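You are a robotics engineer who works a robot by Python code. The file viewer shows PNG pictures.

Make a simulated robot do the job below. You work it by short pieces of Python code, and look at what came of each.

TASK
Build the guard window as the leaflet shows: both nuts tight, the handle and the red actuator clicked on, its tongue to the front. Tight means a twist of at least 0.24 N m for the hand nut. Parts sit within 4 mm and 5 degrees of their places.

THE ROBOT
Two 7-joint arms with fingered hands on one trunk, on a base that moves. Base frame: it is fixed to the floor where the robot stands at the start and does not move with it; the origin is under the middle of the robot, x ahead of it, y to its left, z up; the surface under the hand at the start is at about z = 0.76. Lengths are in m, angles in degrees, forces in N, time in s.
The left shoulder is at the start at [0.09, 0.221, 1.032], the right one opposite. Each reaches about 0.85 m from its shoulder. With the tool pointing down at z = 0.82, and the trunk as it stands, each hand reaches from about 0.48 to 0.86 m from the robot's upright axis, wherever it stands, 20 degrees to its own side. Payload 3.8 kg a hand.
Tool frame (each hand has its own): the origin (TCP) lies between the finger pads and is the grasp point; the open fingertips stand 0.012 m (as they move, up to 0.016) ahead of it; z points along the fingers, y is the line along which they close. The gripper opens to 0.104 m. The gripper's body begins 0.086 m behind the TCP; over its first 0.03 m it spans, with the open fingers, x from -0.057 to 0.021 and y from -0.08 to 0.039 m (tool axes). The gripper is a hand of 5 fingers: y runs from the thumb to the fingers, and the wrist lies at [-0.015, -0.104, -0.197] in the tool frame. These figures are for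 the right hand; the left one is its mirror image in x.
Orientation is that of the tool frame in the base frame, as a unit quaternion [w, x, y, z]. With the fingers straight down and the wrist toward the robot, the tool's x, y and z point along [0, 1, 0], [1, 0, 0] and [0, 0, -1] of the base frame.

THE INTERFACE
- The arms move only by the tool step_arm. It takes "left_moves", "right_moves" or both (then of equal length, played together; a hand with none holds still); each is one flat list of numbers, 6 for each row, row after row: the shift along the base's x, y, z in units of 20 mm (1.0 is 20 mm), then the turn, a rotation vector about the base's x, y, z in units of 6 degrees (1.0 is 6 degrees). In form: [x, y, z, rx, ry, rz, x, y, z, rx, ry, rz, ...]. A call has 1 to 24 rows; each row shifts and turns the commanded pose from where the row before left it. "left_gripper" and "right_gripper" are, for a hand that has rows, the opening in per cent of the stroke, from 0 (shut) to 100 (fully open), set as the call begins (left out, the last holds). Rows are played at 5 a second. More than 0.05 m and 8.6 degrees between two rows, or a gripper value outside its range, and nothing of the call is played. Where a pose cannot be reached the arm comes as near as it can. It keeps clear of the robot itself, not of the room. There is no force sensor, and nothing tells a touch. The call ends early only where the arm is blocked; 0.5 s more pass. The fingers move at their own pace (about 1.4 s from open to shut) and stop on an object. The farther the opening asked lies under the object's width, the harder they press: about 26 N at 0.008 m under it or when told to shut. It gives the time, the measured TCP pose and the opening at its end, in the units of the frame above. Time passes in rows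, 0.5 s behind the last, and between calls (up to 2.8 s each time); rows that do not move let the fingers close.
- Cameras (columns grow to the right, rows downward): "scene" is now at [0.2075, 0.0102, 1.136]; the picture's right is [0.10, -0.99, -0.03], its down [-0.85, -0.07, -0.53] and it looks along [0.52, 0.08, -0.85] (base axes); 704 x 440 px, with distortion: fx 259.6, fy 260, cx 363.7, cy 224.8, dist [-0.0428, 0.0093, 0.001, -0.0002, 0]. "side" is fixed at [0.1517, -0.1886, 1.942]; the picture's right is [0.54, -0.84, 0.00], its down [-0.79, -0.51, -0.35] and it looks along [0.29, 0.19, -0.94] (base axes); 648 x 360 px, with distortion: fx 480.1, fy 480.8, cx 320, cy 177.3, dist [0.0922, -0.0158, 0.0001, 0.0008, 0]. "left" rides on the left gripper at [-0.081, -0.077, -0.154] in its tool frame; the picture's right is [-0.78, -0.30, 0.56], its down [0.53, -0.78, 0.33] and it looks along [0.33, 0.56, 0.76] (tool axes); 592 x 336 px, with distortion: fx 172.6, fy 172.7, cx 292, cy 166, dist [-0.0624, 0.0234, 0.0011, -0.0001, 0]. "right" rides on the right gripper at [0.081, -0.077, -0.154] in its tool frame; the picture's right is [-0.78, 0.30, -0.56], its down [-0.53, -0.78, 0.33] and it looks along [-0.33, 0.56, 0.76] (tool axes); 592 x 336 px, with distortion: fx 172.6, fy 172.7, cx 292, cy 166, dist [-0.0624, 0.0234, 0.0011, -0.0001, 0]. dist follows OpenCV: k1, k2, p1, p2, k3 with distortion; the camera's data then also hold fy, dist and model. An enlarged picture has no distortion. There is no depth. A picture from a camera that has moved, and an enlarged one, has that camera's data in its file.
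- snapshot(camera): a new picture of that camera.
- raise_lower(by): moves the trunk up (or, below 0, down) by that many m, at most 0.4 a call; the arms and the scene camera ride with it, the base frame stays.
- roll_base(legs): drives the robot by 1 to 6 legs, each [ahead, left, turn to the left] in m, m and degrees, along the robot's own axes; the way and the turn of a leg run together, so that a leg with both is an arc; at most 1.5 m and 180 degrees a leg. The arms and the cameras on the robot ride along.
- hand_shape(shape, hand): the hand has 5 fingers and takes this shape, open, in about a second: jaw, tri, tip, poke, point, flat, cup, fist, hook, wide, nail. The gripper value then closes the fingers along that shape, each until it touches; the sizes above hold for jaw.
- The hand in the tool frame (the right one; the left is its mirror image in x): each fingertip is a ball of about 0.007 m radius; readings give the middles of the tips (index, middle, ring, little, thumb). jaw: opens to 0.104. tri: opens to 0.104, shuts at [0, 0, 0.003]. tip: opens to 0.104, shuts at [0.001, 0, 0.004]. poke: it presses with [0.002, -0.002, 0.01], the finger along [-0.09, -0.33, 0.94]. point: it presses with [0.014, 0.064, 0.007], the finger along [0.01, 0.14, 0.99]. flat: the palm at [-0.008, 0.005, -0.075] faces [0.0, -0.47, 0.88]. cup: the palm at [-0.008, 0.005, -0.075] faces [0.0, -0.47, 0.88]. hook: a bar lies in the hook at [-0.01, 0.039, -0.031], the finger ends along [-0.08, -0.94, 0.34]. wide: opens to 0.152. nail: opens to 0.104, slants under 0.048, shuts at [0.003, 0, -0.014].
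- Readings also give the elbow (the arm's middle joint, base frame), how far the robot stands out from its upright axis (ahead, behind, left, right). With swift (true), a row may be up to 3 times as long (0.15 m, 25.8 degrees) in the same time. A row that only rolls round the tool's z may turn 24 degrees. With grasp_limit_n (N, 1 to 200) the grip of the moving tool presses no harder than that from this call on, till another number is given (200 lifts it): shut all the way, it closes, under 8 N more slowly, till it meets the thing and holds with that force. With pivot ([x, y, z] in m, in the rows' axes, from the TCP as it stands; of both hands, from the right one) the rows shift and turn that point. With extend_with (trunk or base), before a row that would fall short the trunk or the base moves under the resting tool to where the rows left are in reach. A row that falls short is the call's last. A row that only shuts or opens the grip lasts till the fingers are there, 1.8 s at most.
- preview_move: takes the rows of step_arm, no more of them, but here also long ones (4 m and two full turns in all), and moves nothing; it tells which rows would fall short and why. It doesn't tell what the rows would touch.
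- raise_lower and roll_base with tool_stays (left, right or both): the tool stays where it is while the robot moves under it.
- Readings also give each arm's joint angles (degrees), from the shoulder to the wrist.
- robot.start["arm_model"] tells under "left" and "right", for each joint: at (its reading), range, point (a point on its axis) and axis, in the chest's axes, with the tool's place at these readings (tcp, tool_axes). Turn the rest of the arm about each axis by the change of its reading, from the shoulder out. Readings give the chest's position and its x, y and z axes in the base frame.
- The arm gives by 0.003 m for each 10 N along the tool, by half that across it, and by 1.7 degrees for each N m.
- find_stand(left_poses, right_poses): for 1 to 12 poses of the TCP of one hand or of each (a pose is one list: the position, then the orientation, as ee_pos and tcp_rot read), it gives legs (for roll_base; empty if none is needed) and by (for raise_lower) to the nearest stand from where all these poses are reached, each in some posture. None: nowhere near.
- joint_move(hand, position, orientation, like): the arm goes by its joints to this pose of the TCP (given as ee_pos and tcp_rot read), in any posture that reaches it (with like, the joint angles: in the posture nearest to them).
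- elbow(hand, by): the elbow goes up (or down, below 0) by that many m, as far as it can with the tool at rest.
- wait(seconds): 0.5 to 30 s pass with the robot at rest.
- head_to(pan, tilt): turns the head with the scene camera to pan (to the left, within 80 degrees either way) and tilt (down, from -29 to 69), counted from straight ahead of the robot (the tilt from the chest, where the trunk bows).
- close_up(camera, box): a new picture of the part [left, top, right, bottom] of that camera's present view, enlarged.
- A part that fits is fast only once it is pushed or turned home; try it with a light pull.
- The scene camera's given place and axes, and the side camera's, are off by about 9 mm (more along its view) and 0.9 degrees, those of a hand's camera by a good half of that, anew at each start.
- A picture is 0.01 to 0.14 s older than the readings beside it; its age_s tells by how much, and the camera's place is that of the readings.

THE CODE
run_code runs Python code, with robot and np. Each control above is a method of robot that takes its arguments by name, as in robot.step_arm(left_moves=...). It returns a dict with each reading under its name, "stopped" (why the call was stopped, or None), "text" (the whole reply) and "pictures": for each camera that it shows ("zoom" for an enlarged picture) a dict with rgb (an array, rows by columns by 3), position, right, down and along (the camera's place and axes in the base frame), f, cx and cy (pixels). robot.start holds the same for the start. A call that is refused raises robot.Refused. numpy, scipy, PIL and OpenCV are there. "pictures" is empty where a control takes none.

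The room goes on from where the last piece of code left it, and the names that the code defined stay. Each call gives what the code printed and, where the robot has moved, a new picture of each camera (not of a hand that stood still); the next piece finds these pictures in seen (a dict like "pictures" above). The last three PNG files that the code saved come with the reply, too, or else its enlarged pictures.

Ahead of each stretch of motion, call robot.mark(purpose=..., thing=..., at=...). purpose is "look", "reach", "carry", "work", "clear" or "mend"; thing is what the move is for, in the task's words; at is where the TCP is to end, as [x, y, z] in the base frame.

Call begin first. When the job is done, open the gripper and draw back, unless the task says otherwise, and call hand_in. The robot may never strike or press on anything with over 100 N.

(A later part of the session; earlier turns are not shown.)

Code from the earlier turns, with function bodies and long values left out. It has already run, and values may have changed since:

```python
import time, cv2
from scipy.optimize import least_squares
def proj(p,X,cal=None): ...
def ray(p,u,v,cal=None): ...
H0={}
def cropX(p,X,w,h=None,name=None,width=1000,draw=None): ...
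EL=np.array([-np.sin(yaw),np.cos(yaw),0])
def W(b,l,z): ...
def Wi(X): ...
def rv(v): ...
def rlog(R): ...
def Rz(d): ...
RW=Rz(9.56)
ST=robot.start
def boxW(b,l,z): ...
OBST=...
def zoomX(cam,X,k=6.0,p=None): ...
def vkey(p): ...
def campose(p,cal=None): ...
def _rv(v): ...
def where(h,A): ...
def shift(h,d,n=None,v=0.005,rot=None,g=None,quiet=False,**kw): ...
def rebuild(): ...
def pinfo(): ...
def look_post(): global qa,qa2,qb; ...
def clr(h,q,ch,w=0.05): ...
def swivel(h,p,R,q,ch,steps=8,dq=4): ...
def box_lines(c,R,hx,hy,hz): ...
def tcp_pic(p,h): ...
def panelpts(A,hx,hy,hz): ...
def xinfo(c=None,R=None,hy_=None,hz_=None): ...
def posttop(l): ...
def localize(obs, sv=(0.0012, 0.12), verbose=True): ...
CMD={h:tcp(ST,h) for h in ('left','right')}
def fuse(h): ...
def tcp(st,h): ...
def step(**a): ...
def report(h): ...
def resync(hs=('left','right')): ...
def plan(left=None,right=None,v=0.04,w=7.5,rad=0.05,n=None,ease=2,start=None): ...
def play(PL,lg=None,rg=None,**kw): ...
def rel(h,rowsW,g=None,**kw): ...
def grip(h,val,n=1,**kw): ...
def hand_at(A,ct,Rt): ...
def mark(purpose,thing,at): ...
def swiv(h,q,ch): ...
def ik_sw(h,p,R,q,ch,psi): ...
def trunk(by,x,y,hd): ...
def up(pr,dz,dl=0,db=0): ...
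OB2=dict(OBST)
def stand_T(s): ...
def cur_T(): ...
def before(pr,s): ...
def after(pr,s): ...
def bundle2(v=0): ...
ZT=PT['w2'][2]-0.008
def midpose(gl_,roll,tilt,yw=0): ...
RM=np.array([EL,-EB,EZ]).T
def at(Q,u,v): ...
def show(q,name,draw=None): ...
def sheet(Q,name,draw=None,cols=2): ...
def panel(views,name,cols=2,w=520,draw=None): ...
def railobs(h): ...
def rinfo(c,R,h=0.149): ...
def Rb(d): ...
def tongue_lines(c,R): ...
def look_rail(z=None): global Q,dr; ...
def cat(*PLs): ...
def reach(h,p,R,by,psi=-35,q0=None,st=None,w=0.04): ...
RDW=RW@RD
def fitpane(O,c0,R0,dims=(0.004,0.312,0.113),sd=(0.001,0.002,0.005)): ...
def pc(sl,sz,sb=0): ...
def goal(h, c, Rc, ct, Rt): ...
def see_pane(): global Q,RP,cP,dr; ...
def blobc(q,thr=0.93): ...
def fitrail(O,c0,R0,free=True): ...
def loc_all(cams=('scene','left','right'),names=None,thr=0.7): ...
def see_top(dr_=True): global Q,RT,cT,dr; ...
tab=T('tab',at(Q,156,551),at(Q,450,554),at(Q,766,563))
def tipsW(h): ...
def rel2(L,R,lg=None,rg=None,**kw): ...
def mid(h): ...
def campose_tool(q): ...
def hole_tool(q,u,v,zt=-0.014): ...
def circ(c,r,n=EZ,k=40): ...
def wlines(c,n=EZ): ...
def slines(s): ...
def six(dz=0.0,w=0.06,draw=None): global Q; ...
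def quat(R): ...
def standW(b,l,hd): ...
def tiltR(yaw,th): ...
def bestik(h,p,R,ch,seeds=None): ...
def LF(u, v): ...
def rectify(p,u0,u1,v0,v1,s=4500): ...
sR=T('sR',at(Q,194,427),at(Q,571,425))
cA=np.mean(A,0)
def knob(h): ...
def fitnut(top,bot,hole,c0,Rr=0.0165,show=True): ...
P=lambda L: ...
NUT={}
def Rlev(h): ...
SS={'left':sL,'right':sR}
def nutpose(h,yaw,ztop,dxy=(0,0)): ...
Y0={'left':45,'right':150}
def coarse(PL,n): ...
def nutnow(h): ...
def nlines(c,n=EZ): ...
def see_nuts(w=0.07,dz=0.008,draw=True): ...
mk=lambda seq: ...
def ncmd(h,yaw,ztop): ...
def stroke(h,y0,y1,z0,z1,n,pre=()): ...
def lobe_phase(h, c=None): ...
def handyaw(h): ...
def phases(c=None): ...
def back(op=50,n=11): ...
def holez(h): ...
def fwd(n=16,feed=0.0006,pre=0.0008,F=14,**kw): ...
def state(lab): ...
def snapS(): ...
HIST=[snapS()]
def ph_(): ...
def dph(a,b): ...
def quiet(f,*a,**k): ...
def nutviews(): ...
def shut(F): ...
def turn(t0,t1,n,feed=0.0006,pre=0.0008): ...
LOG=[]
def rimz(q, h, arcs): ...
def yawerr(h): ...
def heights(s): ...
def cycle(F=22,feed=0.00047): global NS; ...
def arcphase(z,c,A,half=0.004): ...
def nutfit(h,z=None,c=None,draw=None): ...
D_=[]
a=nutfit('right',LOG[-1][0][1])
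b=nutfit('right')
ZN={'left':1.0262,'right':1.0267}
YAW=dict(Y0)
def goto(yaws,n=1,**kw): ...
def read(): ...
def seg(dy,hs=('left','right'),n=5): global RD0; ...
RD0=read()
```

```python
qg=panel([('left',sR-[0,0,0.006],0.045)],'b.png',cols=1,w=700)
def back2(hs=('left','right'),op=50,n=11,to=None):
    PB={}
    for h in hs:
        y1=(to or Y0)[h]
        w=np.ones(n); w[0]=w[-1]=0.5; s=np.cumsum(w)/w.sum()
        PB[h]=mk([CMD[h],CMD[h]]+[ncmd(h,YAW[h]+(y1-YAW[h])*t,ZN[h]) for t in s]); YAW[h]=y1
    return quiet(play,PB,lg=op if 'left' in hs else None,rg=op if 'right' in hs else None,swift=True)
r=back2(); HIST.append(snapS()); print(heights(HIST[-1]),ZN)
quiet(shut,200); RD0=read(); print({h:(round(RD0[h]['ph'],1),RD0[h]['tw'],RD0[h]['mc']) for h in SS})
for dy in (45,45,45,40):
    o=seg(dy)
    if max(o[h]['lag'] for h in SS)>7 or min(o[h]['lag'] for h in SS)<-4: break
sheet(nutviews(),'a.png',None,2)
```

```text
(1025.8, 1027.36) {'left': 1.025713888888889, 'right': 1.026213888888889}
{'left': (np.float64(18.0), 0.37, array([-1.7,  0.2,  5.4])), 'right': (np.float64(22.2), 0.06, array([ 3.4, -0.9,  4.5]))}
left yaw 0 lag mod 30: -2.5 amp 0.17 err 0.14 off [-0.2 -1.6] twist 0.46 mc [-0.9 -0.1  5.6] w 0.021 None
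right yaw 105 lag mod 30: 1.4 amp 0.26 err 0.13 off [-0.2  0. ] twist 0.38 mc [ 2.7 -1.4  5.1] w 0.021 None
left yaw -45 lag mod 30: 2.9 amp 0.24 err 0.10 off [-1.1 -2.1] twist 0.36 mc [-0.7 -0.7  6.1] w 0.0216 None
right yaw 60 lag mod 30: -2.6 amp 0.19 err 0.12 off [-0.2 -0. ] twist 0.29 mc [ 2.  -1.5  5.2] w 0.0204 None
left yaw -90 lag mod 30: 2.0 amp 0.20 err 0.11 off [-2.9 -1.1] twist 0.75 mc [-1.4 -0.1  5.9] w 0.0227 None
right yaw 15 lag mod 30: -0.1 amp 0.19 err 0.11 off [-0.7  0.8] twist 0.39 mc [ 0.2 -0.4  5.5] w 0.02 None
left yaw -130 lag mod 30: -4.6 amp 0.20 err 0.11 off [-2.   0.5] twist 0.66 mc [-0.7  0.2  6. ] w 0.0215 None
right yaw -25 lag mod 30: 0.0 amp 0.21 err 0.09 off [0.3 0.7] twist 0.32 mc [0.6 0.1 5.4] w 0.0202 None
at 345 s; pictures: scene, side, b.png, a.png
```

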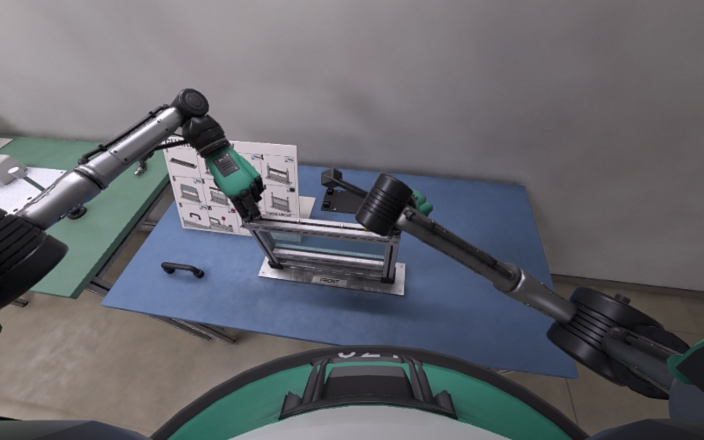

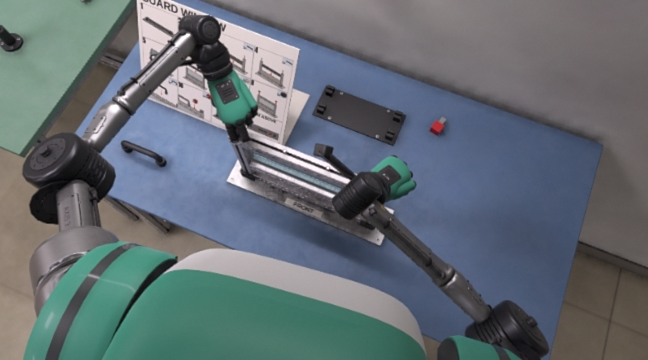

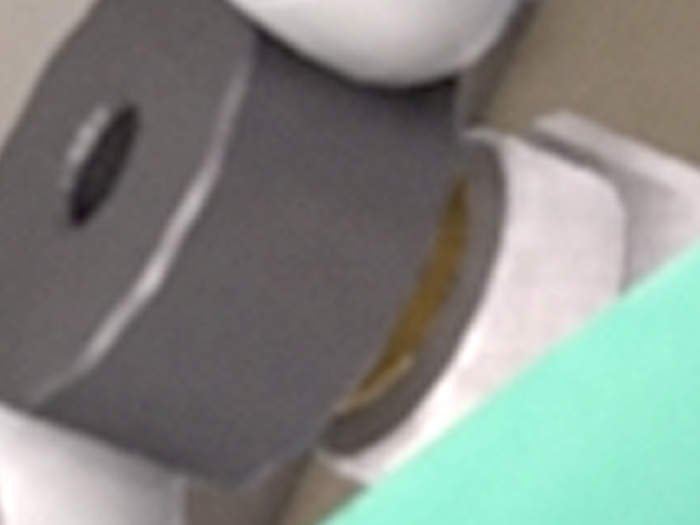

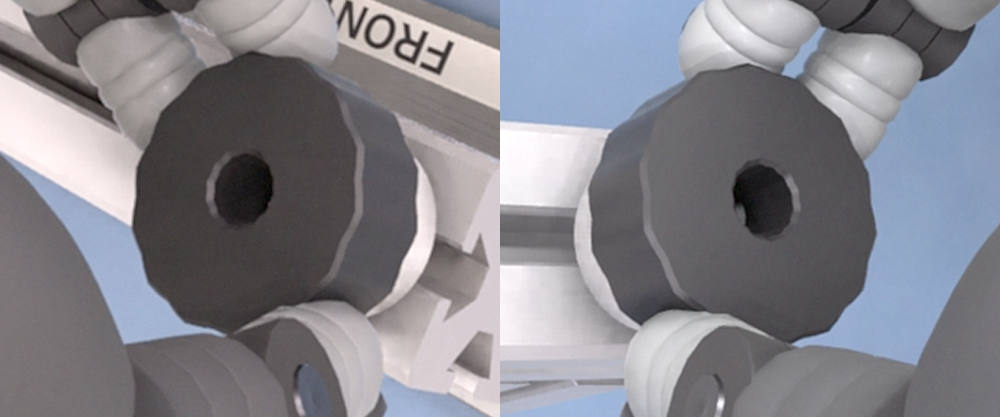

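```python
qg=panel([('left',sR-[0,0,0.006],0.045)],'b.png',cols=1,w=700)
r=back2(); HIST.append(snapS()); print(heights(HIST[-1]),ZN)
quiet(shut,200); RD0=read(); print({h:(round(RD0[h]['ph'],1),RD0[h]['tw'],RD0[h]['mc']) for h in SS})
for dy in (45,45,45,40):
    o=seg(dy)
    if max(o[h]['lag'] for h in SS)>7 or max(o[h]['tw'] for h in SS)>0.95: break
sheet(nutviews(),'a.png',None,2)
```

```text
(1025.93, 1026.43) {'left': 1.025227777777778, 'right': 1.025727777777778}
{'left': (np.float64(19.1), 0.36, array([-0.7,  0.5,  6.2])), 'right': (np.float64(27.5), 0.21, array([ 4.1, -0.3,  5.6]))}
left yaw 0 lag mod 30: 3.5 amp 0.20 err 0.10 off [ 0.1 -2.4] twist 0.44 mc [-0.5 -0.5  6.5] w 0.0205 None
right yaw 105 lag mod 30: -0.4 amp 0.22 err 0.11 off [-0.3 -0.3] twist 0.18 mc [ 1.9 -0.8  5.5] w 0.0207 None
left yaw -45 lag mod 30: -1.0 amp 0.23 err 0.11 off [-0.7 -1.5] twist 0.55 mc [-0.1  0.   6.4] w 0.0215 None
right yaw 60 lag mod 30: -1.6 amp 0.22 err 0.12 off [ 0.1 -0.1] twist 0.5 mc [ 1.7 -0.6  5.9] w 0.021 None
left yaw -90 lag mod 30: 7.4 amp 0.22 err 0.11 off [-1.3 -0.4] twist 0.53 mc [1.3 0.  6.4] w 0.0198 None
right yaw 15 lag mod 30: 10.2 amp 0.21 err 0.08 off [-1.  -0.1] twist 0.24 mc [0.4 0.7 5.8] w 0.0203 None
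at 357 s; pictures: scene, right, left, side, b.png, a.png
```

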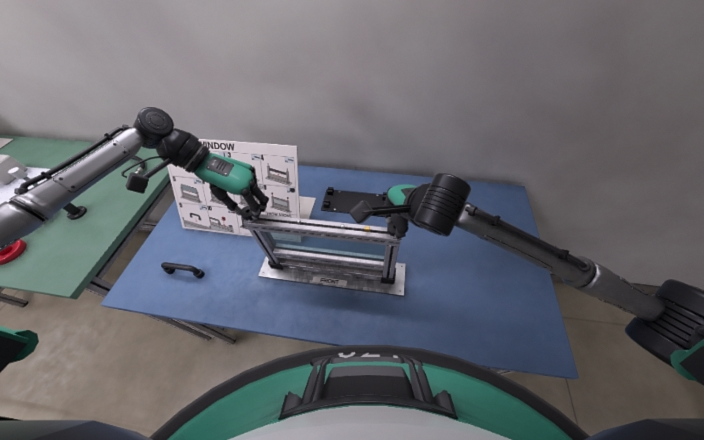

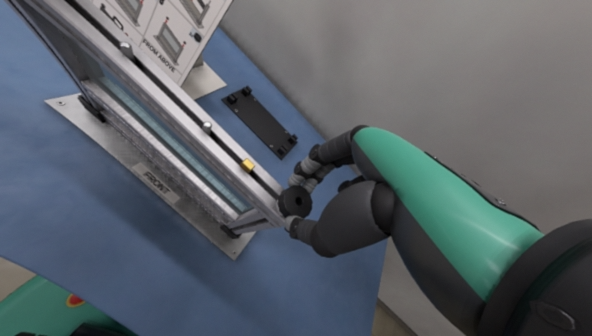

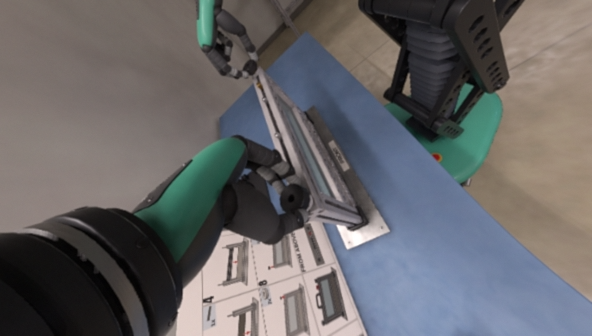

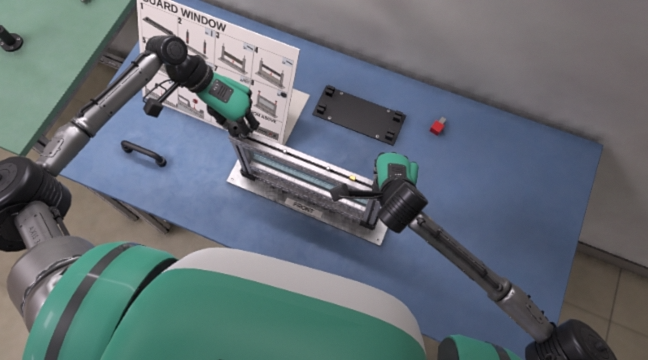

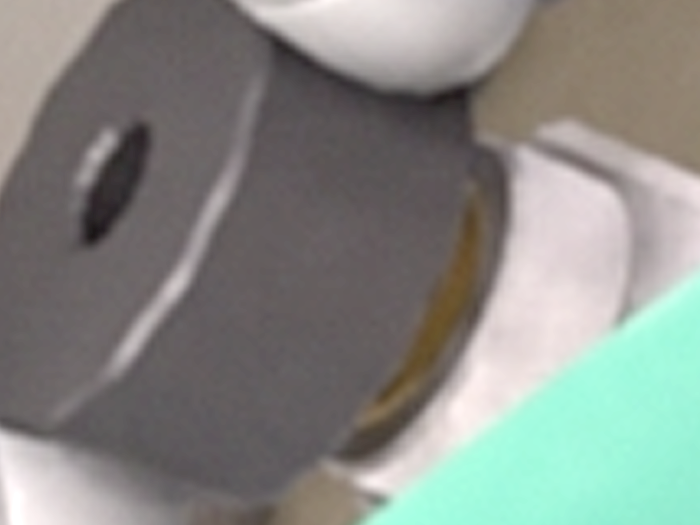

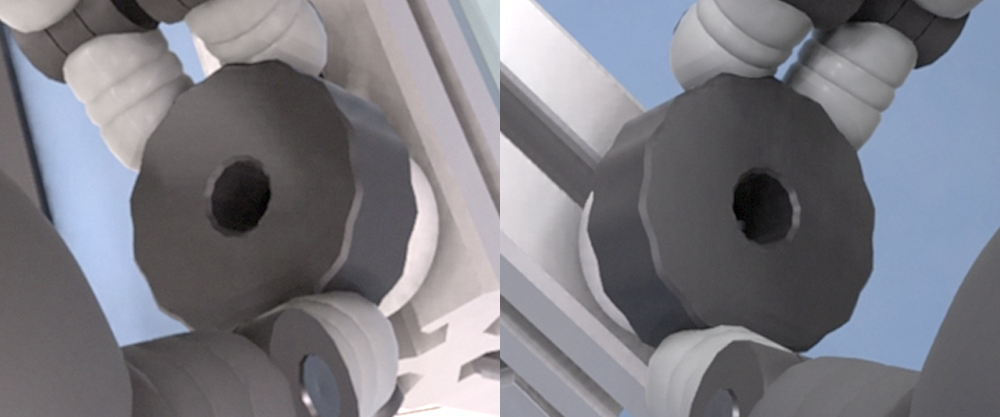

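```python
o=seg(20,n=4)
for h in SS: print(h,np.array(ST[h+'_fingertips'])[[0,1,4]].tolist())
sheet(nutviews(),'a.png',None,2)
```

```text
left yaw -110 lag mod 30: 5.3 amp 0.22 err 0.08 off [-0.7 -0.3] twist 0.86 mc [ 0.8 -0.5  6.7] w 0.0205 None
right yaw -5 lag mod 30: 4.1 amp 0.21 err 0.09 off [-1.1  0.7] twist 0.65 mc [0.6 1.5 6. ] w 0.0203 None
left [[-0.008, 0.0176, 0.0039], [0.0091, 0.0169, 0.0034], [-0.0031, -0.022, 0.0036]]
right [[0.0084, 0.0168, 0.004], [-0.0081, 0.0182, 0.0041], [-0.0042, -0.0235, 0.0024]]
at 358 s; pictures: scene, right, left, side, a.png
```

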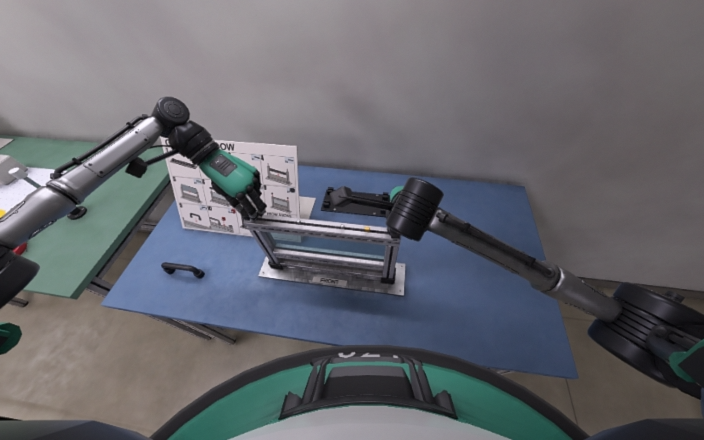

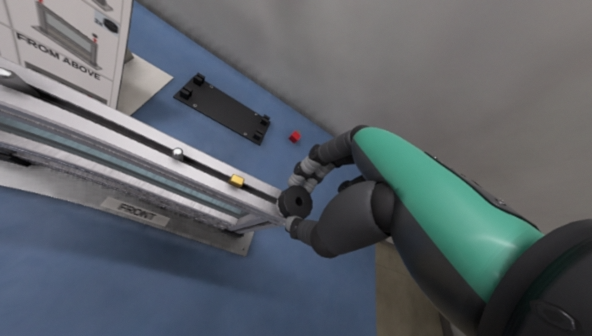

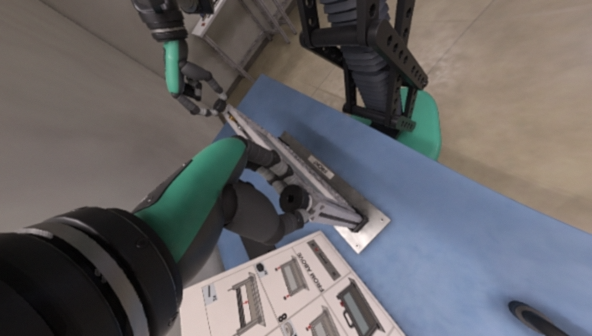

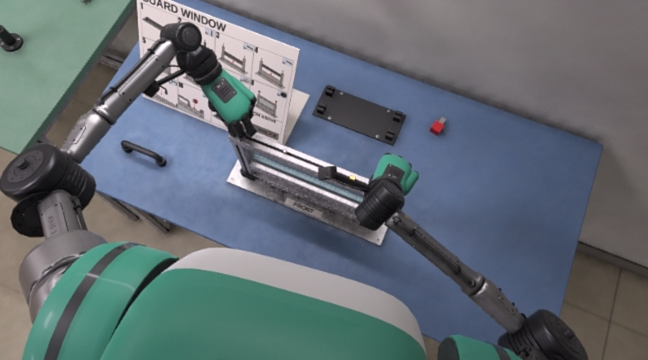

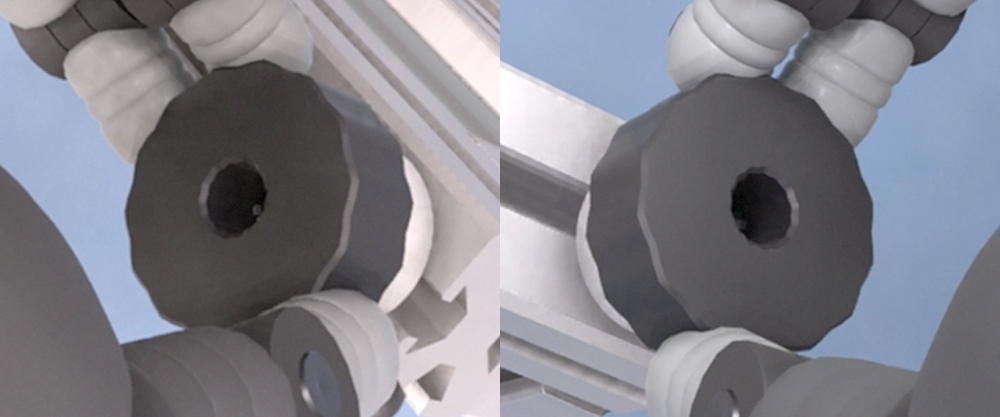

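```python
o=seg(20,n=4)
for h in SS: print(h,np.array(ST[h+'_fingertips'])[[0,1,4]].tolist())
sheet(nutviews(),'a.png',None,2)
```

```text
left yaw -130 lag mod 30: 11.3 amp 0.20 err 0.10 off [-2.5 -0.1] twist 1.28 mc [ 0.6 -1.9  6.6] w 0.0201 None
right yaw -25 lag mod 30: 9.3 amp 0.20 err 0.09 off [-2.3  0.9] twist 1.07 mc [0.7 2.7 6.2] w 0.0203 None
left [[-0.007, 0.0204, 0.0038], [0.009, 0.0158, 0.0034], [0.0015, -0.021, 0.0032]]
right [[0.0079, 0.0151, 0.0043], [-0.0081, 0.0182, 0.0041], [0.002, -0.0229, 0.0025]]
at 359 s; pictures: scene, right, left, side, a.png
```

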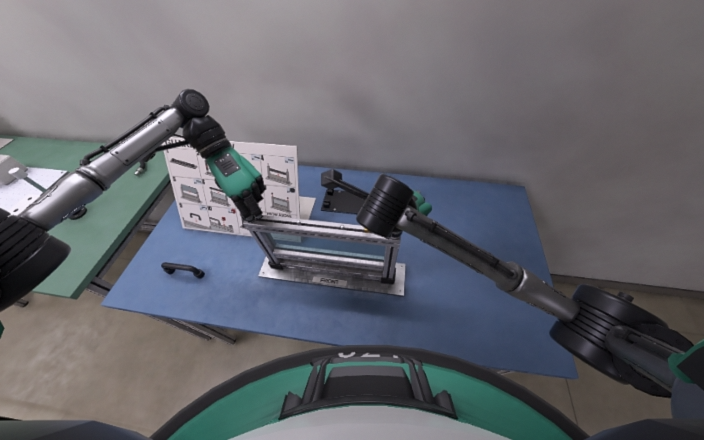

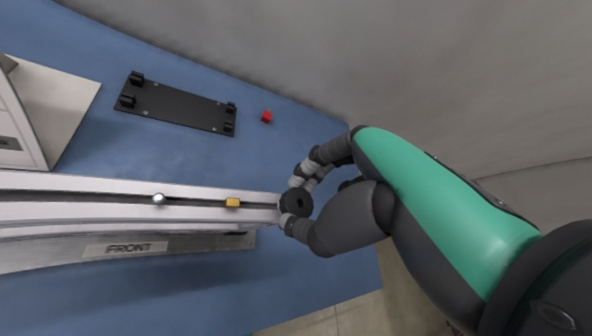

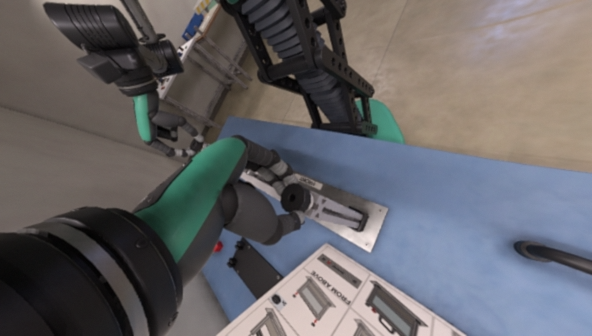

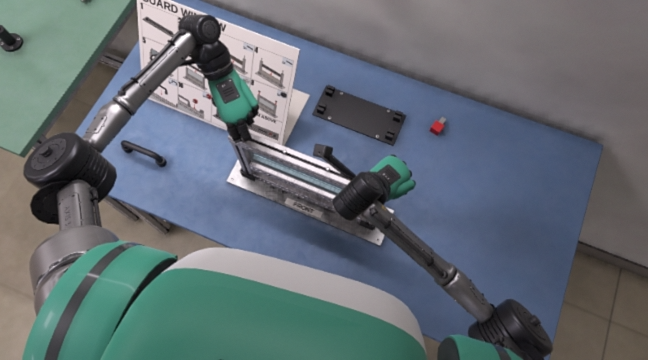

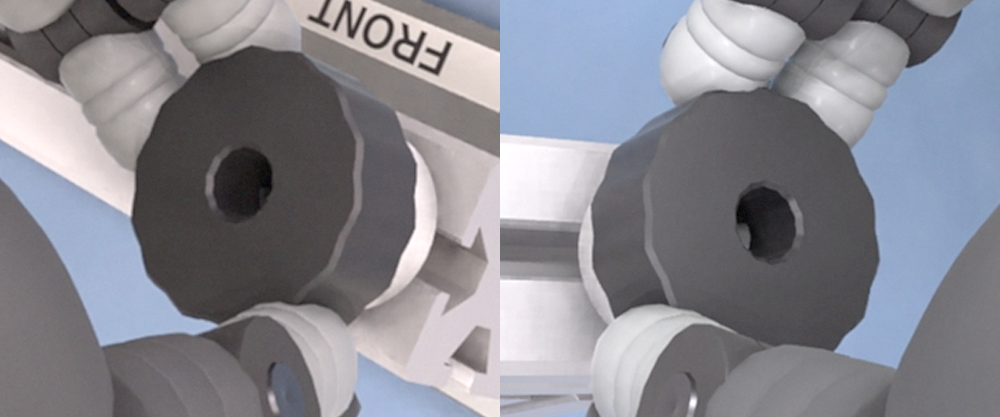

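```python
report('left'); report('right')
r=back2(n=5,to={'left':-75,'right':30}); 
quiet(loc_all); rest={h:nutfit(h) for h in SS}
for h in SS: print('open',h,'phase %.1f'%rest[h][0],'was %.1f'%RD0[h]['ph'],'off',rest[h][3].round(1),'twist',yawerr(h),(RW.T@(tcp(ST,h)[0]-CMD[h][0])*1000).round(1)); report(h)
HIST.append(snapS())
quiet(shut,200); RD0=read(); print({h:(round(RD0[h]['ph'],1),RD0[h]['tw'],RD0[h]['mc']) for h in SS})
for dy in (15,15):
    o=seg(dy,n=3); report('left'); report('right')
sheet(nutviews(),'a.png',None,2)
```

```text
left t 359.2 TCP W [  -0.8  162.4 1022.4] meas-cmd mm [ 0.6 -1.9  6.6] deg [-0.27  0.02  1.28] w 0.0201 q [54, 44, -56, 71, 98, -104, -114] elbW [-0.256  0.272  1.245] chest z 1.3646
right t 359.2 TCP W [  -0.7 -162.9 1022.4] meas-cmd mm [0.7 2.7 6.2] deg [0.53 0.05 1.07] w 0.0203 q [27, 22, -57, 118, -3, -110, 86] elbW [-0.199 -0.443  1.122] chest z 1.3646
open left phase 13.2 was 20.6 off [-0.4 -0.7  0. ] twist 0.32 [-1.1 -0.3  8.2]
left t 362.4 TCP W [  -1.   163.4 1023.9] meas-cmd mm [-1.1 -0.3  8.2] deg [0.12 0.3  0.32] w 0.0529 q [39, 62, -47, 92, 102, -69, -68] elbW [-0.343  0.323  1.255] chest z 1.3629
open right phase 15.8 was 24.1 off [-1.4 -0.1  0. ] twist 0.37 [ 1.3 -2.   6.8]
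right t 362.4 TCP W [   0.1 -166.9 1023. ] meas-cmd mm [ 1.3 -2.   6.8] deg [0.1  0.11 0.37] w 0.0521 q [31, 44, -56, 125, 26, -71, 45] elbW [-0.199 -0.544  1.175] chest z 1.3629
{'left': (np.float64(6.5), 0.32, array([-1.1, -0.4,  8.1])), 'right': (np.float64(16.0), 0.32, array([ 0.9, -2.1,  6.2]))}
left yaw -90 lag mod 30: 24.4 amp 0.21 err 0.11 off [-1.4 -0.1] twist 0.86 mc [-0.  -0.   7.4] w 0.022 None
right yaw 15 lag mod 30: 16.4 amp 0.22 err 0.08 off [-1.5 -0.1] twist 0.61 mc [-0.5 -0.7  6.2] w 0.0203 None
left t 365.7 TCP W [  -0.4  163.7 1023.1] meas-cmd mm [-0.  -0.   7.4] deg [-0.2   0.02  0.86] w 0.022 q [44, 57, -50, 86, 104, -79, -82] elbW [-0.317  0.311  1.25 ] chest z 1.3631
right t 365.7 TCP W [  -1.7 -165.7 1022.4] meas-cmd mm [-0.5 -0.7  6.2] deg [0.04 0.15 0.61] w 0.0203 q [30, 40, -57, 126, 16, -82, 59] elbW [-0.199 -0.522  1.164] chest z 1.3631
left yaw -105 lag mod 30: 12.9 amp 0.24 err 0.08 off [0.2 0.8] twist 1.57 mc [-0.8  0.8  7.4] w 0.0218 None
right yaw 0 lag mod 30: 14.6 amp 0.22 err 0.09 off [0.2 0.5] twist 0.99 mc [ 0.9 -1.3  6.4] w 0.0196 None
left t 367.5 TCP W [  -1.6  164.6 1023.1] meas-cmd mm [-0.8  0.8  7.4] deg [ 0.07 -0.08  1.57] w 0.0218 q [48, 52, -52, 80, 102, -89, -94] elbW [-0.297  0.299  1.246] chest z 1.3648
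right t 367.5 TCP W [  -0.3 -166.5 1022.5] meas-cmd mm [ 0.9 -1.3  6.4] deg [0.16 0.11 0.99] w 0.0196 q [28, 34, -57, 125, 8, -93, 70] elbW [-0.199 -0.495  1.143] chest z 1.3648
at 368 s; pictures: scene, right, left, side, a.png
```

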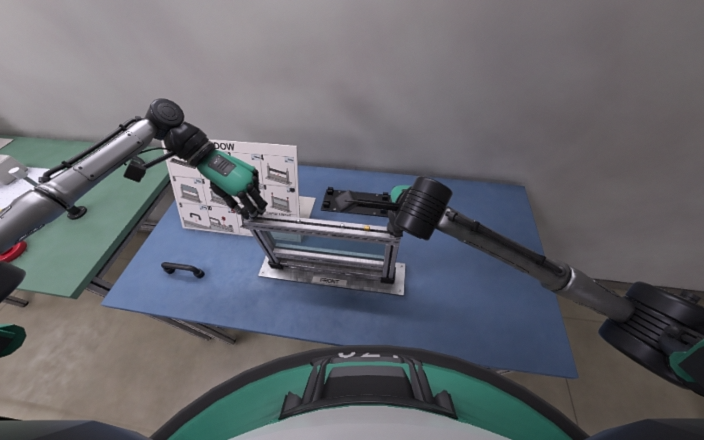

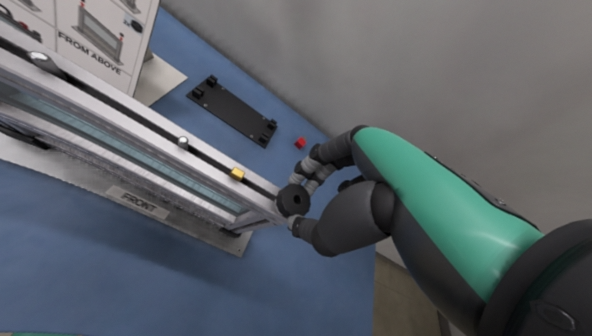

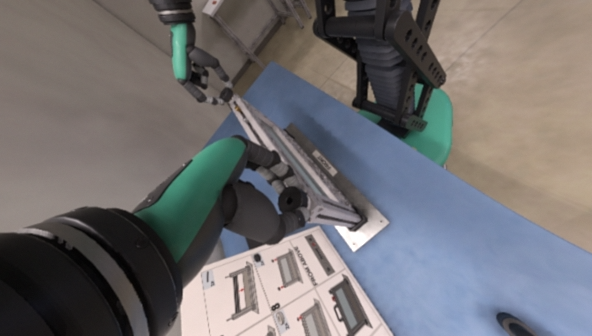

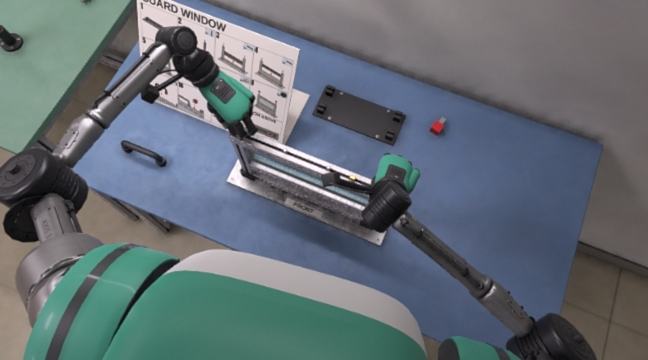

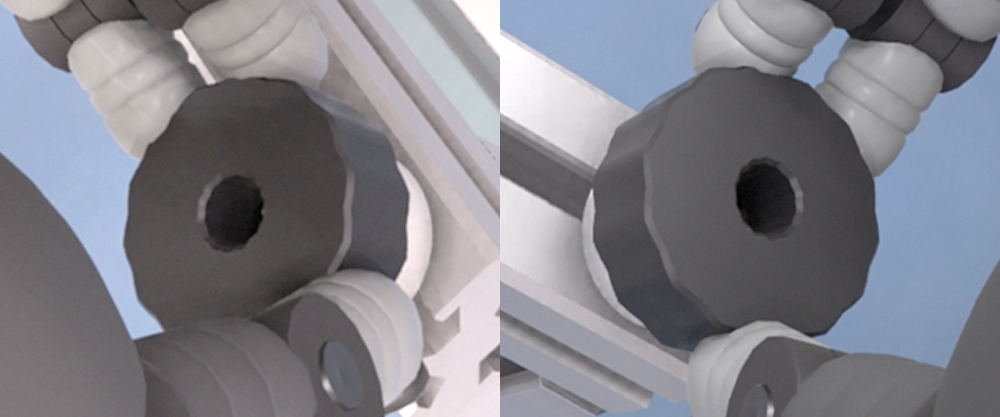

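```python
o=seg(12,hs=('right',),n=3); report('right')
V=nutviews()
mark('clear','hand nuts',sR+[0,0,0.06])
quiet(rel2,[[0,0,0]],[[0,0,0]],lg=55,rg=55)
quiet(loc_all); rest2={h:nutfit(h) for h in SS}
for h in SS: print('open',h,'phase %.1f'%rest2[h][0],'rest before %.1f'%rest[h][0],'off',rest2[h][3].round(1),'twist',yawerr(h)); report(h)
sheet(V+nutviews(),'a.png',None,2)
```

```text
right yaw -12 lag mod 30: 2.6 amp 0.21 err 0.08 off [-0.   0.4] twist 1.41 mc [ 0.4 -1.3  6.3] w 0.0196 None
right t 368.5 TCP W [  -0.9 -166.7 1022.4] meas-cmd mm [ 0.4 -1.3  6.3] deg [-0.09 -0.03  1.41] w 0.0196 q [28, 28, -58, 122, 2, -102, 78] elbW [-0.199 -0.472  1.133] chest z 1.3648
open left phase 14.7 rest before 13.2 off [ 0.4 -0.4  0. ] twist 0.67
left t 370.3 TCP W [  -0.9  163.7 1021.9] meas-cmd mm [-0.2 -0.1  6.2] deg [0.3  0.   0.67] w 0.0571 q [48, 52, -52, 79, 102, -90, -94] elbW [-0.29   0.298  1.245] chest z 1.3648
open right phase 9.2 rest before 15.8 off [-0.5  0.3  0. ] twist 0.3
right t 370.3 TCP W [  -0.8 -166.1 1021.8] meas-cmd mm [ 0.5 -0.7  5.7] deg [0.1  0.13 0.3 ] w 0.0571 q [28, 28, -58, 122, 2, -103, 78] elbW [-0.2   -0.469  1.131] chest z 1.3648
at 370 s; pictures: scene, right, left, side, a.png
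```

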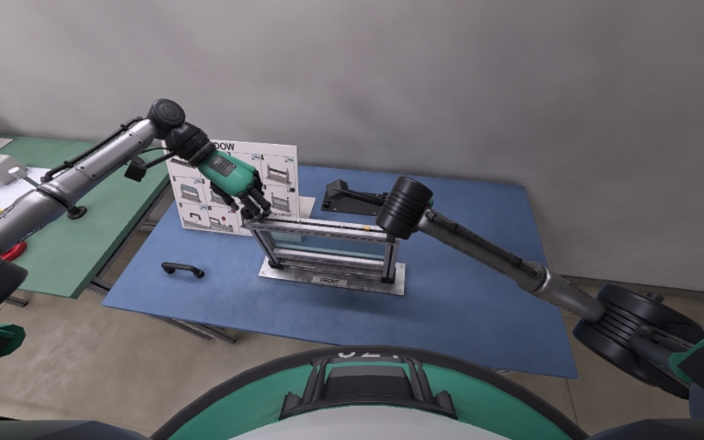

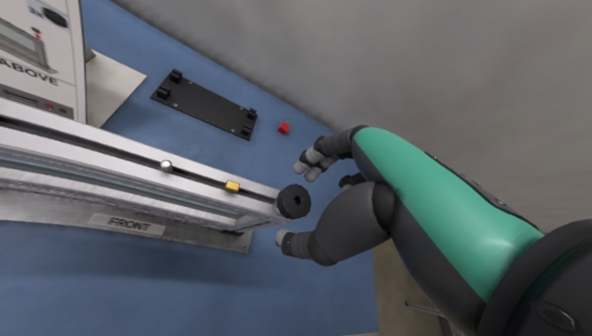

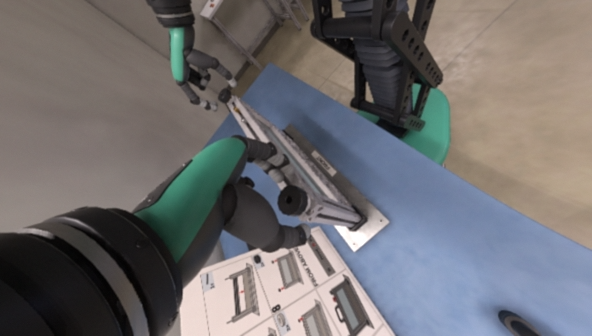

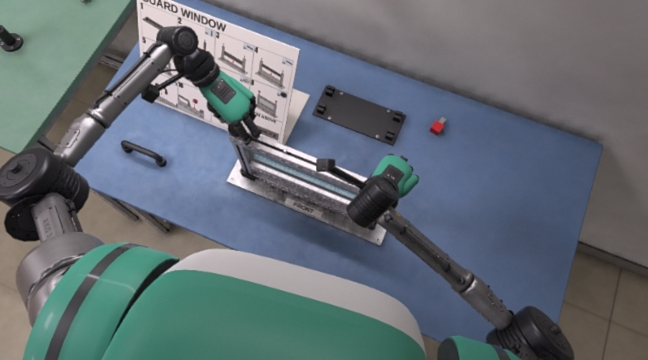

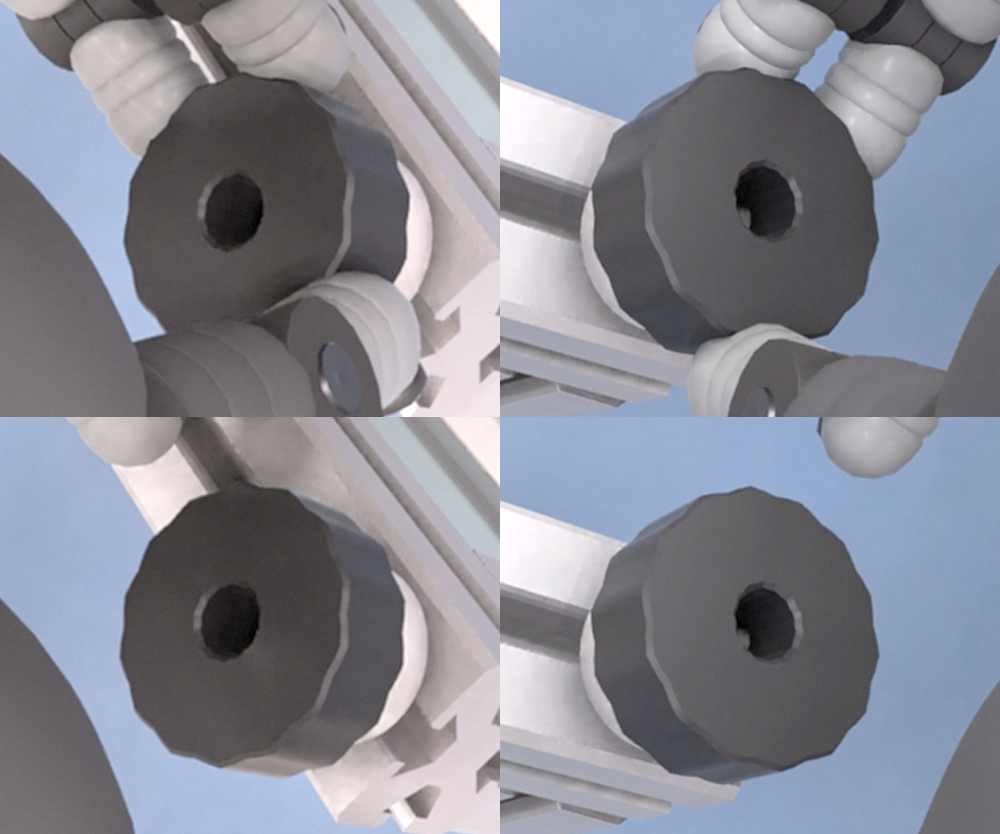

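```python
hd_=W(-0.07,0.443,0.79)
Qh=panel([('scene',hd_,0.15),('side',hd_,0.15)],'a.png',w=700,cols=2)
qs=cropX(H0['side'],hd_,0.15,0.11,None,700); qc=cropX(H0['left'],hd_,0.15,0.11,None,700); qd=cropX(H0['scene'],hd_,0.15,0.11,None,700)
Q0=[qs,qc,qd]; sheet(Q0,'b.png',None,2)
```

```text
at 370 s; pictures: a.png, b.png
```

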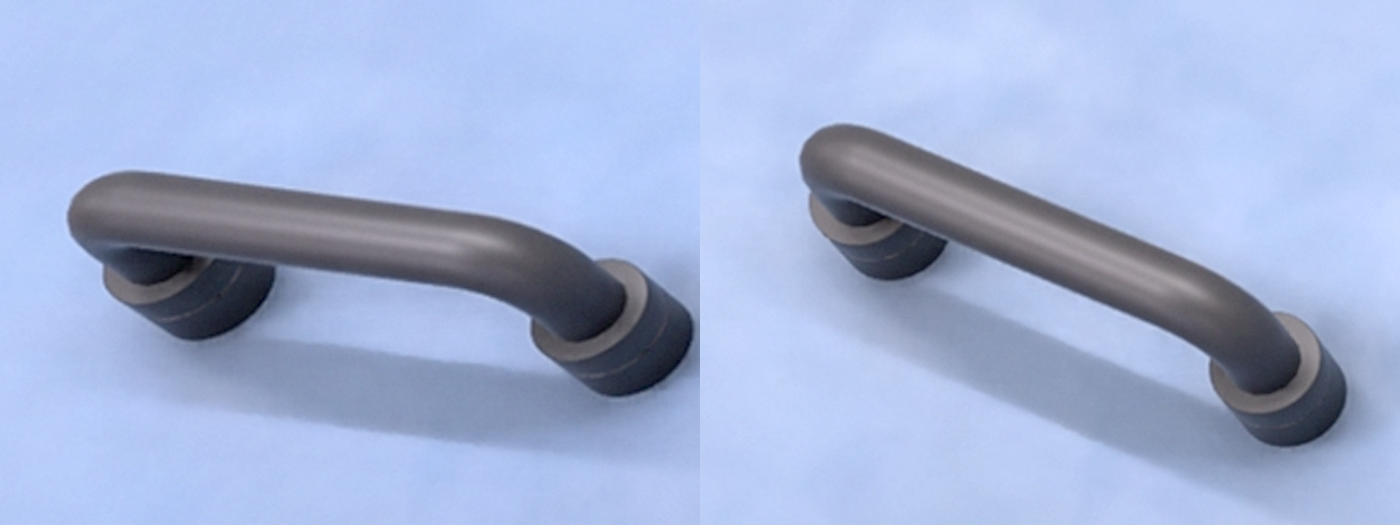

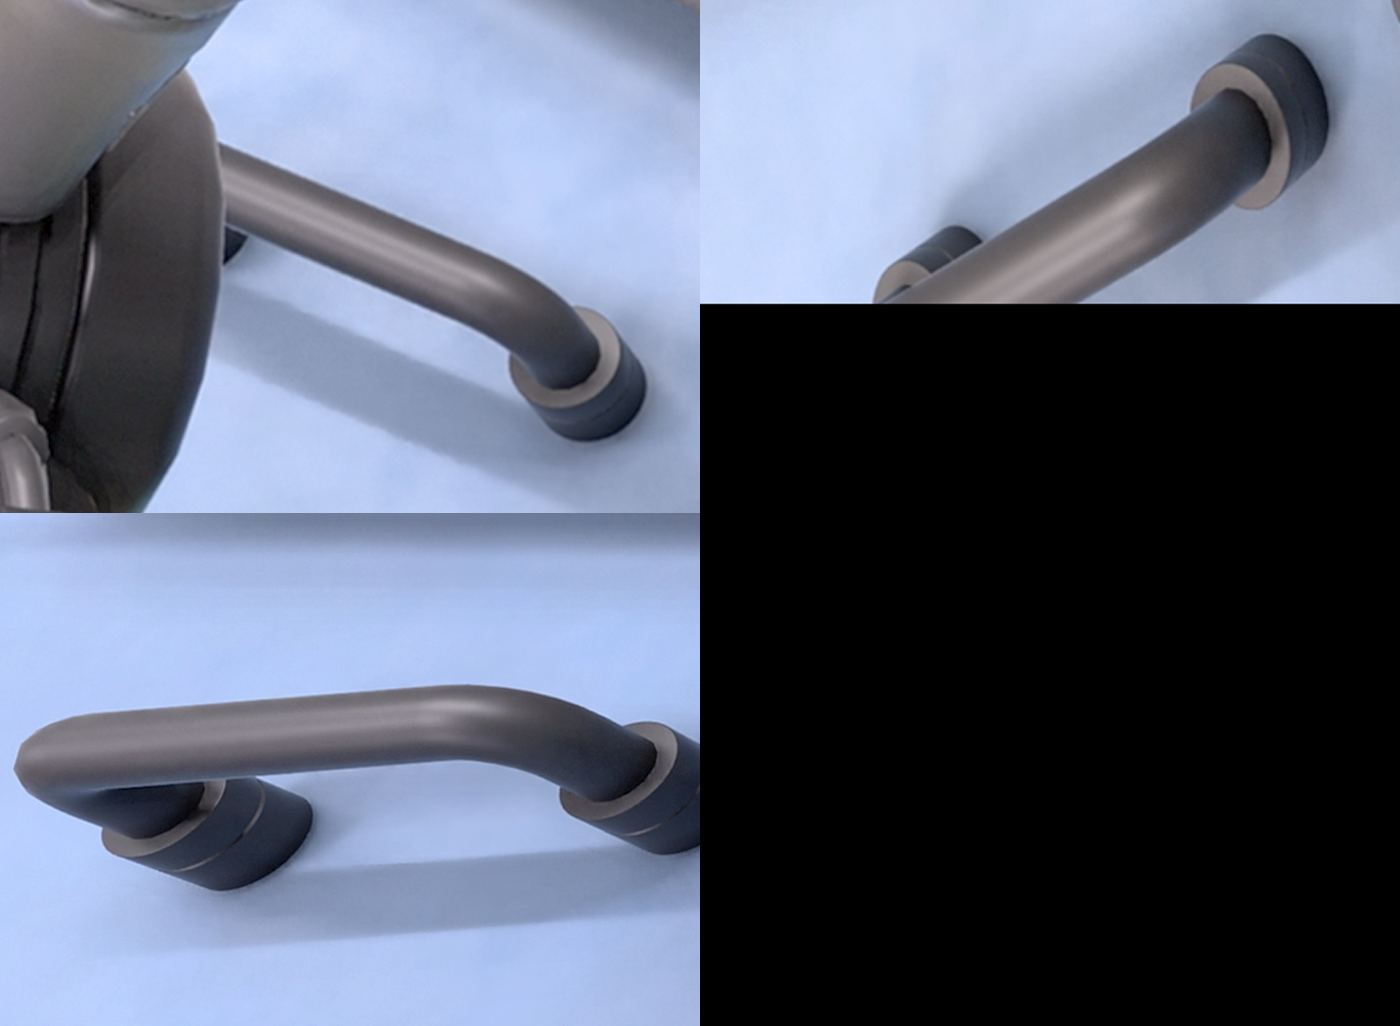

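```python
HD=np.array([0.011,0.020,0.007,0.051,0.05])
def fithandle(O,c0,R0,free=False,prior=(0.02,0.02,0.02,0.3,0.3,0.3)):
    def f(x):
        R=_rv(x[3:6])@R0; c=c0+x[:3]; rc,hc,rb,hb,hl=HD+x[6:]; r=[]
        for (k,s),q,u,v in O:
            t,d=ray(q,u,v); t=R.T@(t-c); d=R.T@d
            if k in('ct','cb'):
                z=hc if k=='ct' else 0; X=t+d*(z-t[2])/d[2]; r.append((np.hypot(X[0]-s*hl,X[1])-rc)*min(1,abs(d[2])*1.3))
            elif k=='bar':
                n=np.cross(d,[1,0,0]); n/=np.linalg.norm(n); r.append(abs((t-[0,0,hb])@n)-rb)
            elif k=='cs':
                n=np.cross(d,[0,0,1]); n/=np.linalg.norm(n); r.append(abs((t-[s*hl,0,0])@n)-rc)
        return np.r_[np.array(r)/0.0003,x[:6]/np.array(prior),x[6:]/(np.array([0.002,0.002,0.002,0.005,0.0002]) if free else 1e-6)]
    s=least_squares(f,np.zeros(11),x_scale=1e-3,loss='soft_l1'); x=s.x; c=c0+x[:3]; R=_rv(x[3:6])@R0
    print('feet L',(Wi(c+0.05*R[:,0])*1000).round(1),'R',(Wi(c-0.05*R[:,0])*1000).round(1),'rot W',np.degrees(RW.T@rlog(R@RM.T)).round(2),'dims',((HD+x[6:])*1000).round(1),'res',(s.fun[:len(O)]*0.3).round(1))
    return c,R,HD+x[6:]
def hlines(c,R):
    rc,hc,rb,hb,hl=HD; L=[]
    for s in (1,-1):
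        for z in (0,hc): L.append(circ(c+R@[s*hl,0,z],rc,R[:,2]))
    L.append(np.array([c+R@[s*0.032,0,hb] for s in (1,-1)])); return L
def OO(Q,spec): return [(k,*at(Q,*p)) for k,ps in spec for p in ps]
O=OO(Qh,[(('ct',-1),[(531,332),(560,361),(610,353),(646,300),(620,259),(1210,372),(1240,408),(1290,404),(1320,355),(1290,314)]),(('cb',-1),[(692,325),(660,378),(615,397),(1346,390),(1325,432),(1285,446)]),
(('ct',1),[(104,272),(135,305),(190,290),(809,205),(835,242),(880,243)]),(('cb',1),[(274,278),(245,320),(195,340),(947,243),(920,271),(885,280)]),
(('bar',0),[(160,173),(300,192),(440,209),(180,252),(300,268),(440,286),(900,143),(1050,207),(1180,261),(900,222),(1050,283),(1160,326)])])
O+=OO(Q0,[(('ct',-1),[(1191,105),(1225,64),(1275,90),(1291,150),(1255,209),(560,797),(600,820),(650,800),(677,750)]),(('cb',-1),[(1270,34),(1310,62),(1328,110)]),(('ct',1),[(102,838),(135,858),(190,835)]),(('cb',1),[(312,812),(275,868),(225,890)]),(('bar',0),[(1000,226),(1100,167),(1100,290),(1160,252),(150,708),(400,689),(200,781),(400,763)])])
cH,RH,HD=fithandle(O,W(-0.07,0.443,ZT),RM,free=True,prior=(0.02,0.02,0.0002,0.002,0.002,0.3))
sheet(Qh,'a.png',hlines(cH,RH),2)
```

```text
feet L [-69.7 494.4 760.6] R [-69.2 394.4 760.6] rot W [ 0.03 -0.02  0.27] dims [11.9 18.4  7.8 43.9 49.8] res [ 0.1  0.2  1.1 -0.4  0.1 -0.3 -0.7 -0.2 -0.   0.2 -0.2 -0.6  0.3  0.1  0.2 -0.1 -0.   0.1  0.9 -0.1  0.   0.4 -0.  -0.1 -0.1  0.3 -0.1 -0.1  0.
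 -0.2 -0.1  0.   0.1  0.1 -0.6 -0.9 -0.9  0.5  0.2 -0.3  0.1 -0.3  0.6 -0.   0.1  0.1 -0.1  0.6 -0.4 -0.  -0.   0.1  0.2 -0.2 -0.2  0.1 -0.3 -0.2
  1.1  0.7  0.1 -0.3  0.6  0.3 -0.1 -0.4]
at 370 s; pictures: a.png
```

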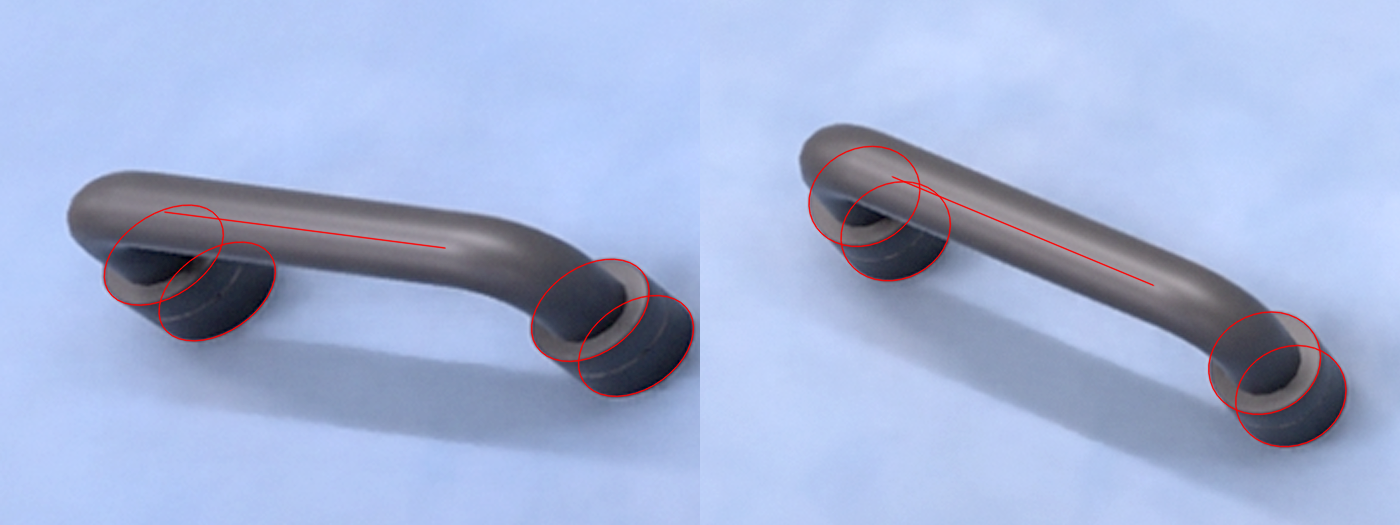

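```python
aY=-13.8; cA=np.r_[cA[:2],0.7837]
OBST['toprail']=boxW((-0.016,0.016),(-0.182,0.182),(0.9686,0.9986))
OBST['nutL']=boxW((-0.017,0.017),(0.148,0.182),(0.9986,1.026)); OBST['nutR']=boxW((-0.017,0.017),(-0.182,-0.148),(0.9986,1.026))
OBST['handle2']=boxW((-0.012,0.012),(-0.06,0.06),(0.9986,1.052))
for k in ('toprail','nutL','nutR','handle2'): OB2[k]=OBST[k]
stB=ST['robot x, y, heading']
def gripR(yaw_rel,th): return rv(np.radians(-th)*EL)@Rz(yaw_rel)@RDW     # in the actuator's frame (tongue along +b)
for nm,yr in (('a',90),('b',-90),('h',0)):
    for th in ((15,20,25,30) if nm!='h' else (-5,0,5,10,15)):
        G=gripR(yr,th); o=[]
        ch=trunk(0.12,*stB); b=bestik('right',cA,Rz(aY)@G,ch)
        if b is None: o.append('pick -')
        else:
            c=clr('right',b[1],ch,0.03); o.append(f"pick {int(b[0])} q{b[1].round(0)} nut {c['nutR'][0]}")
        for by in (0.31,0.22):
            ch=trunk(by,*stB); b=bestik('right',np.r_[tab[:2],1.024],Rz(180)@G,ch); o.append(f"place{by} "+('-' if b is None else f"{int(b[0])} q{b[1].round(0)}"))
        print(nm,th,' | '.join(o))
```

```text
a 15 pick 36 q[ 71.  23. -69.  39.  96. -48. -73.] nut 0.181 | place0.31 6 q[  86.   -5. -112.   62.   99. -108.  159.] | place0.22 6 q[ 105.   -3. -116.   72.  115. -109.  161.]
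a 20 pick 46 q[ 70.  27. -72.  48.  93. -42. -69.] nut 0.176 | place0.31 3 q[  84.   -6. -111.   56.   99. -111.  153.] | place0.22 4 q[ 104.   -4. -117.   68.  117. -111.  156.]
a 25 pick 52 q[ 70.  31. -76.  55.  90. -35. -64.] nut 0.173 | place0.31 2 q[  83.   -9. -113.   49.  103. -113.  147.] | place0.22 1 q[ 103.   -5. -117.   63.  119. -113.  151.]
a 30 pick 56 q[ 71.  34. -81.  60.  85. -29. -59.] nut 0.173 | place0.31 0 q[  83.  -13. -117.   40.  108. -114.  139.] | place0.22 0 q[ 102.   -8. -121.   57.  124. -115.  145.]
b 15 pick - | place0.31 53 q[ 63.  35. -79.  91. 100. -59. -32.] | place0.22 43 q[ 73.  38. -76. 100. 103. -65. -23.]
b 20 pick - | place0.31 51 q[ 62.  33. -78.  86. 104. -63. -34.] | place0.22 46 q[ 72.  37. -75.  96. 106. -68. -24.]
b 25 pick - | place0.31 47 q[ 61.  30. -76.  81. 107. -67. -36.] | place0.22 43 q[ 71.  35. -74.  92. 110. -71. -25.]
b 30 pick - | place0.31 43 q[ 60.  28. -75.  76. 110. -71. -37.] | place0.22 40 q[ 70.  33. -73.  87. 113. -74. -26.]
h -5 pick 41 q[ 76.  19. -82.  48.  46. -59.  62.] nut 0.131 | place0.31 19 q[  74.   12.  -90.   69.  105.  -95. -115.] | place0.22 14 q[  85.   16.  -86.   79.  113. -100. -107.]
h 0 pick 44 q[ 74.  22. -83.  54.  38. -59.  69.] nut 0.125 | place0.31 16 q[  73.   10.  -89.   63.  108.  -99. -118.] | place0.22 11 q[  84.   14.  -86.   74.  116. -103. -109.]
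h 5 pick 46 q[ 73.  23. -84.  59.  31. -59.  76.] nut 0.118 | place0.31 12 q[  72.    7.  -88.   55.  111. -103. -122.] | place0.22 8 q[  83.   12.  -85.   68.  118. -106. -111.]
h 10 pick 47 q[ 71.  25. -84.  63.  23. -59.  81.] nut 0.109 | place0.31 7 q[  72.    3.  -87.   46.  113. -107. -126.] | place0.22 5 q[  83.   10.  -86.   62.  122. -109. -114.]
h 15 pick 48 q[ 69.  26. -84.  66.  15. -60.  87.] nut 0.101 | place0.31 2 q[  71.   -2.  -87.   35.  114. -113. -130.] | place0.22 3 q[  84.    7.  -90.   55.  128. -112. -117.]
at 370 s; pictures: none, as the robot has not moved
```

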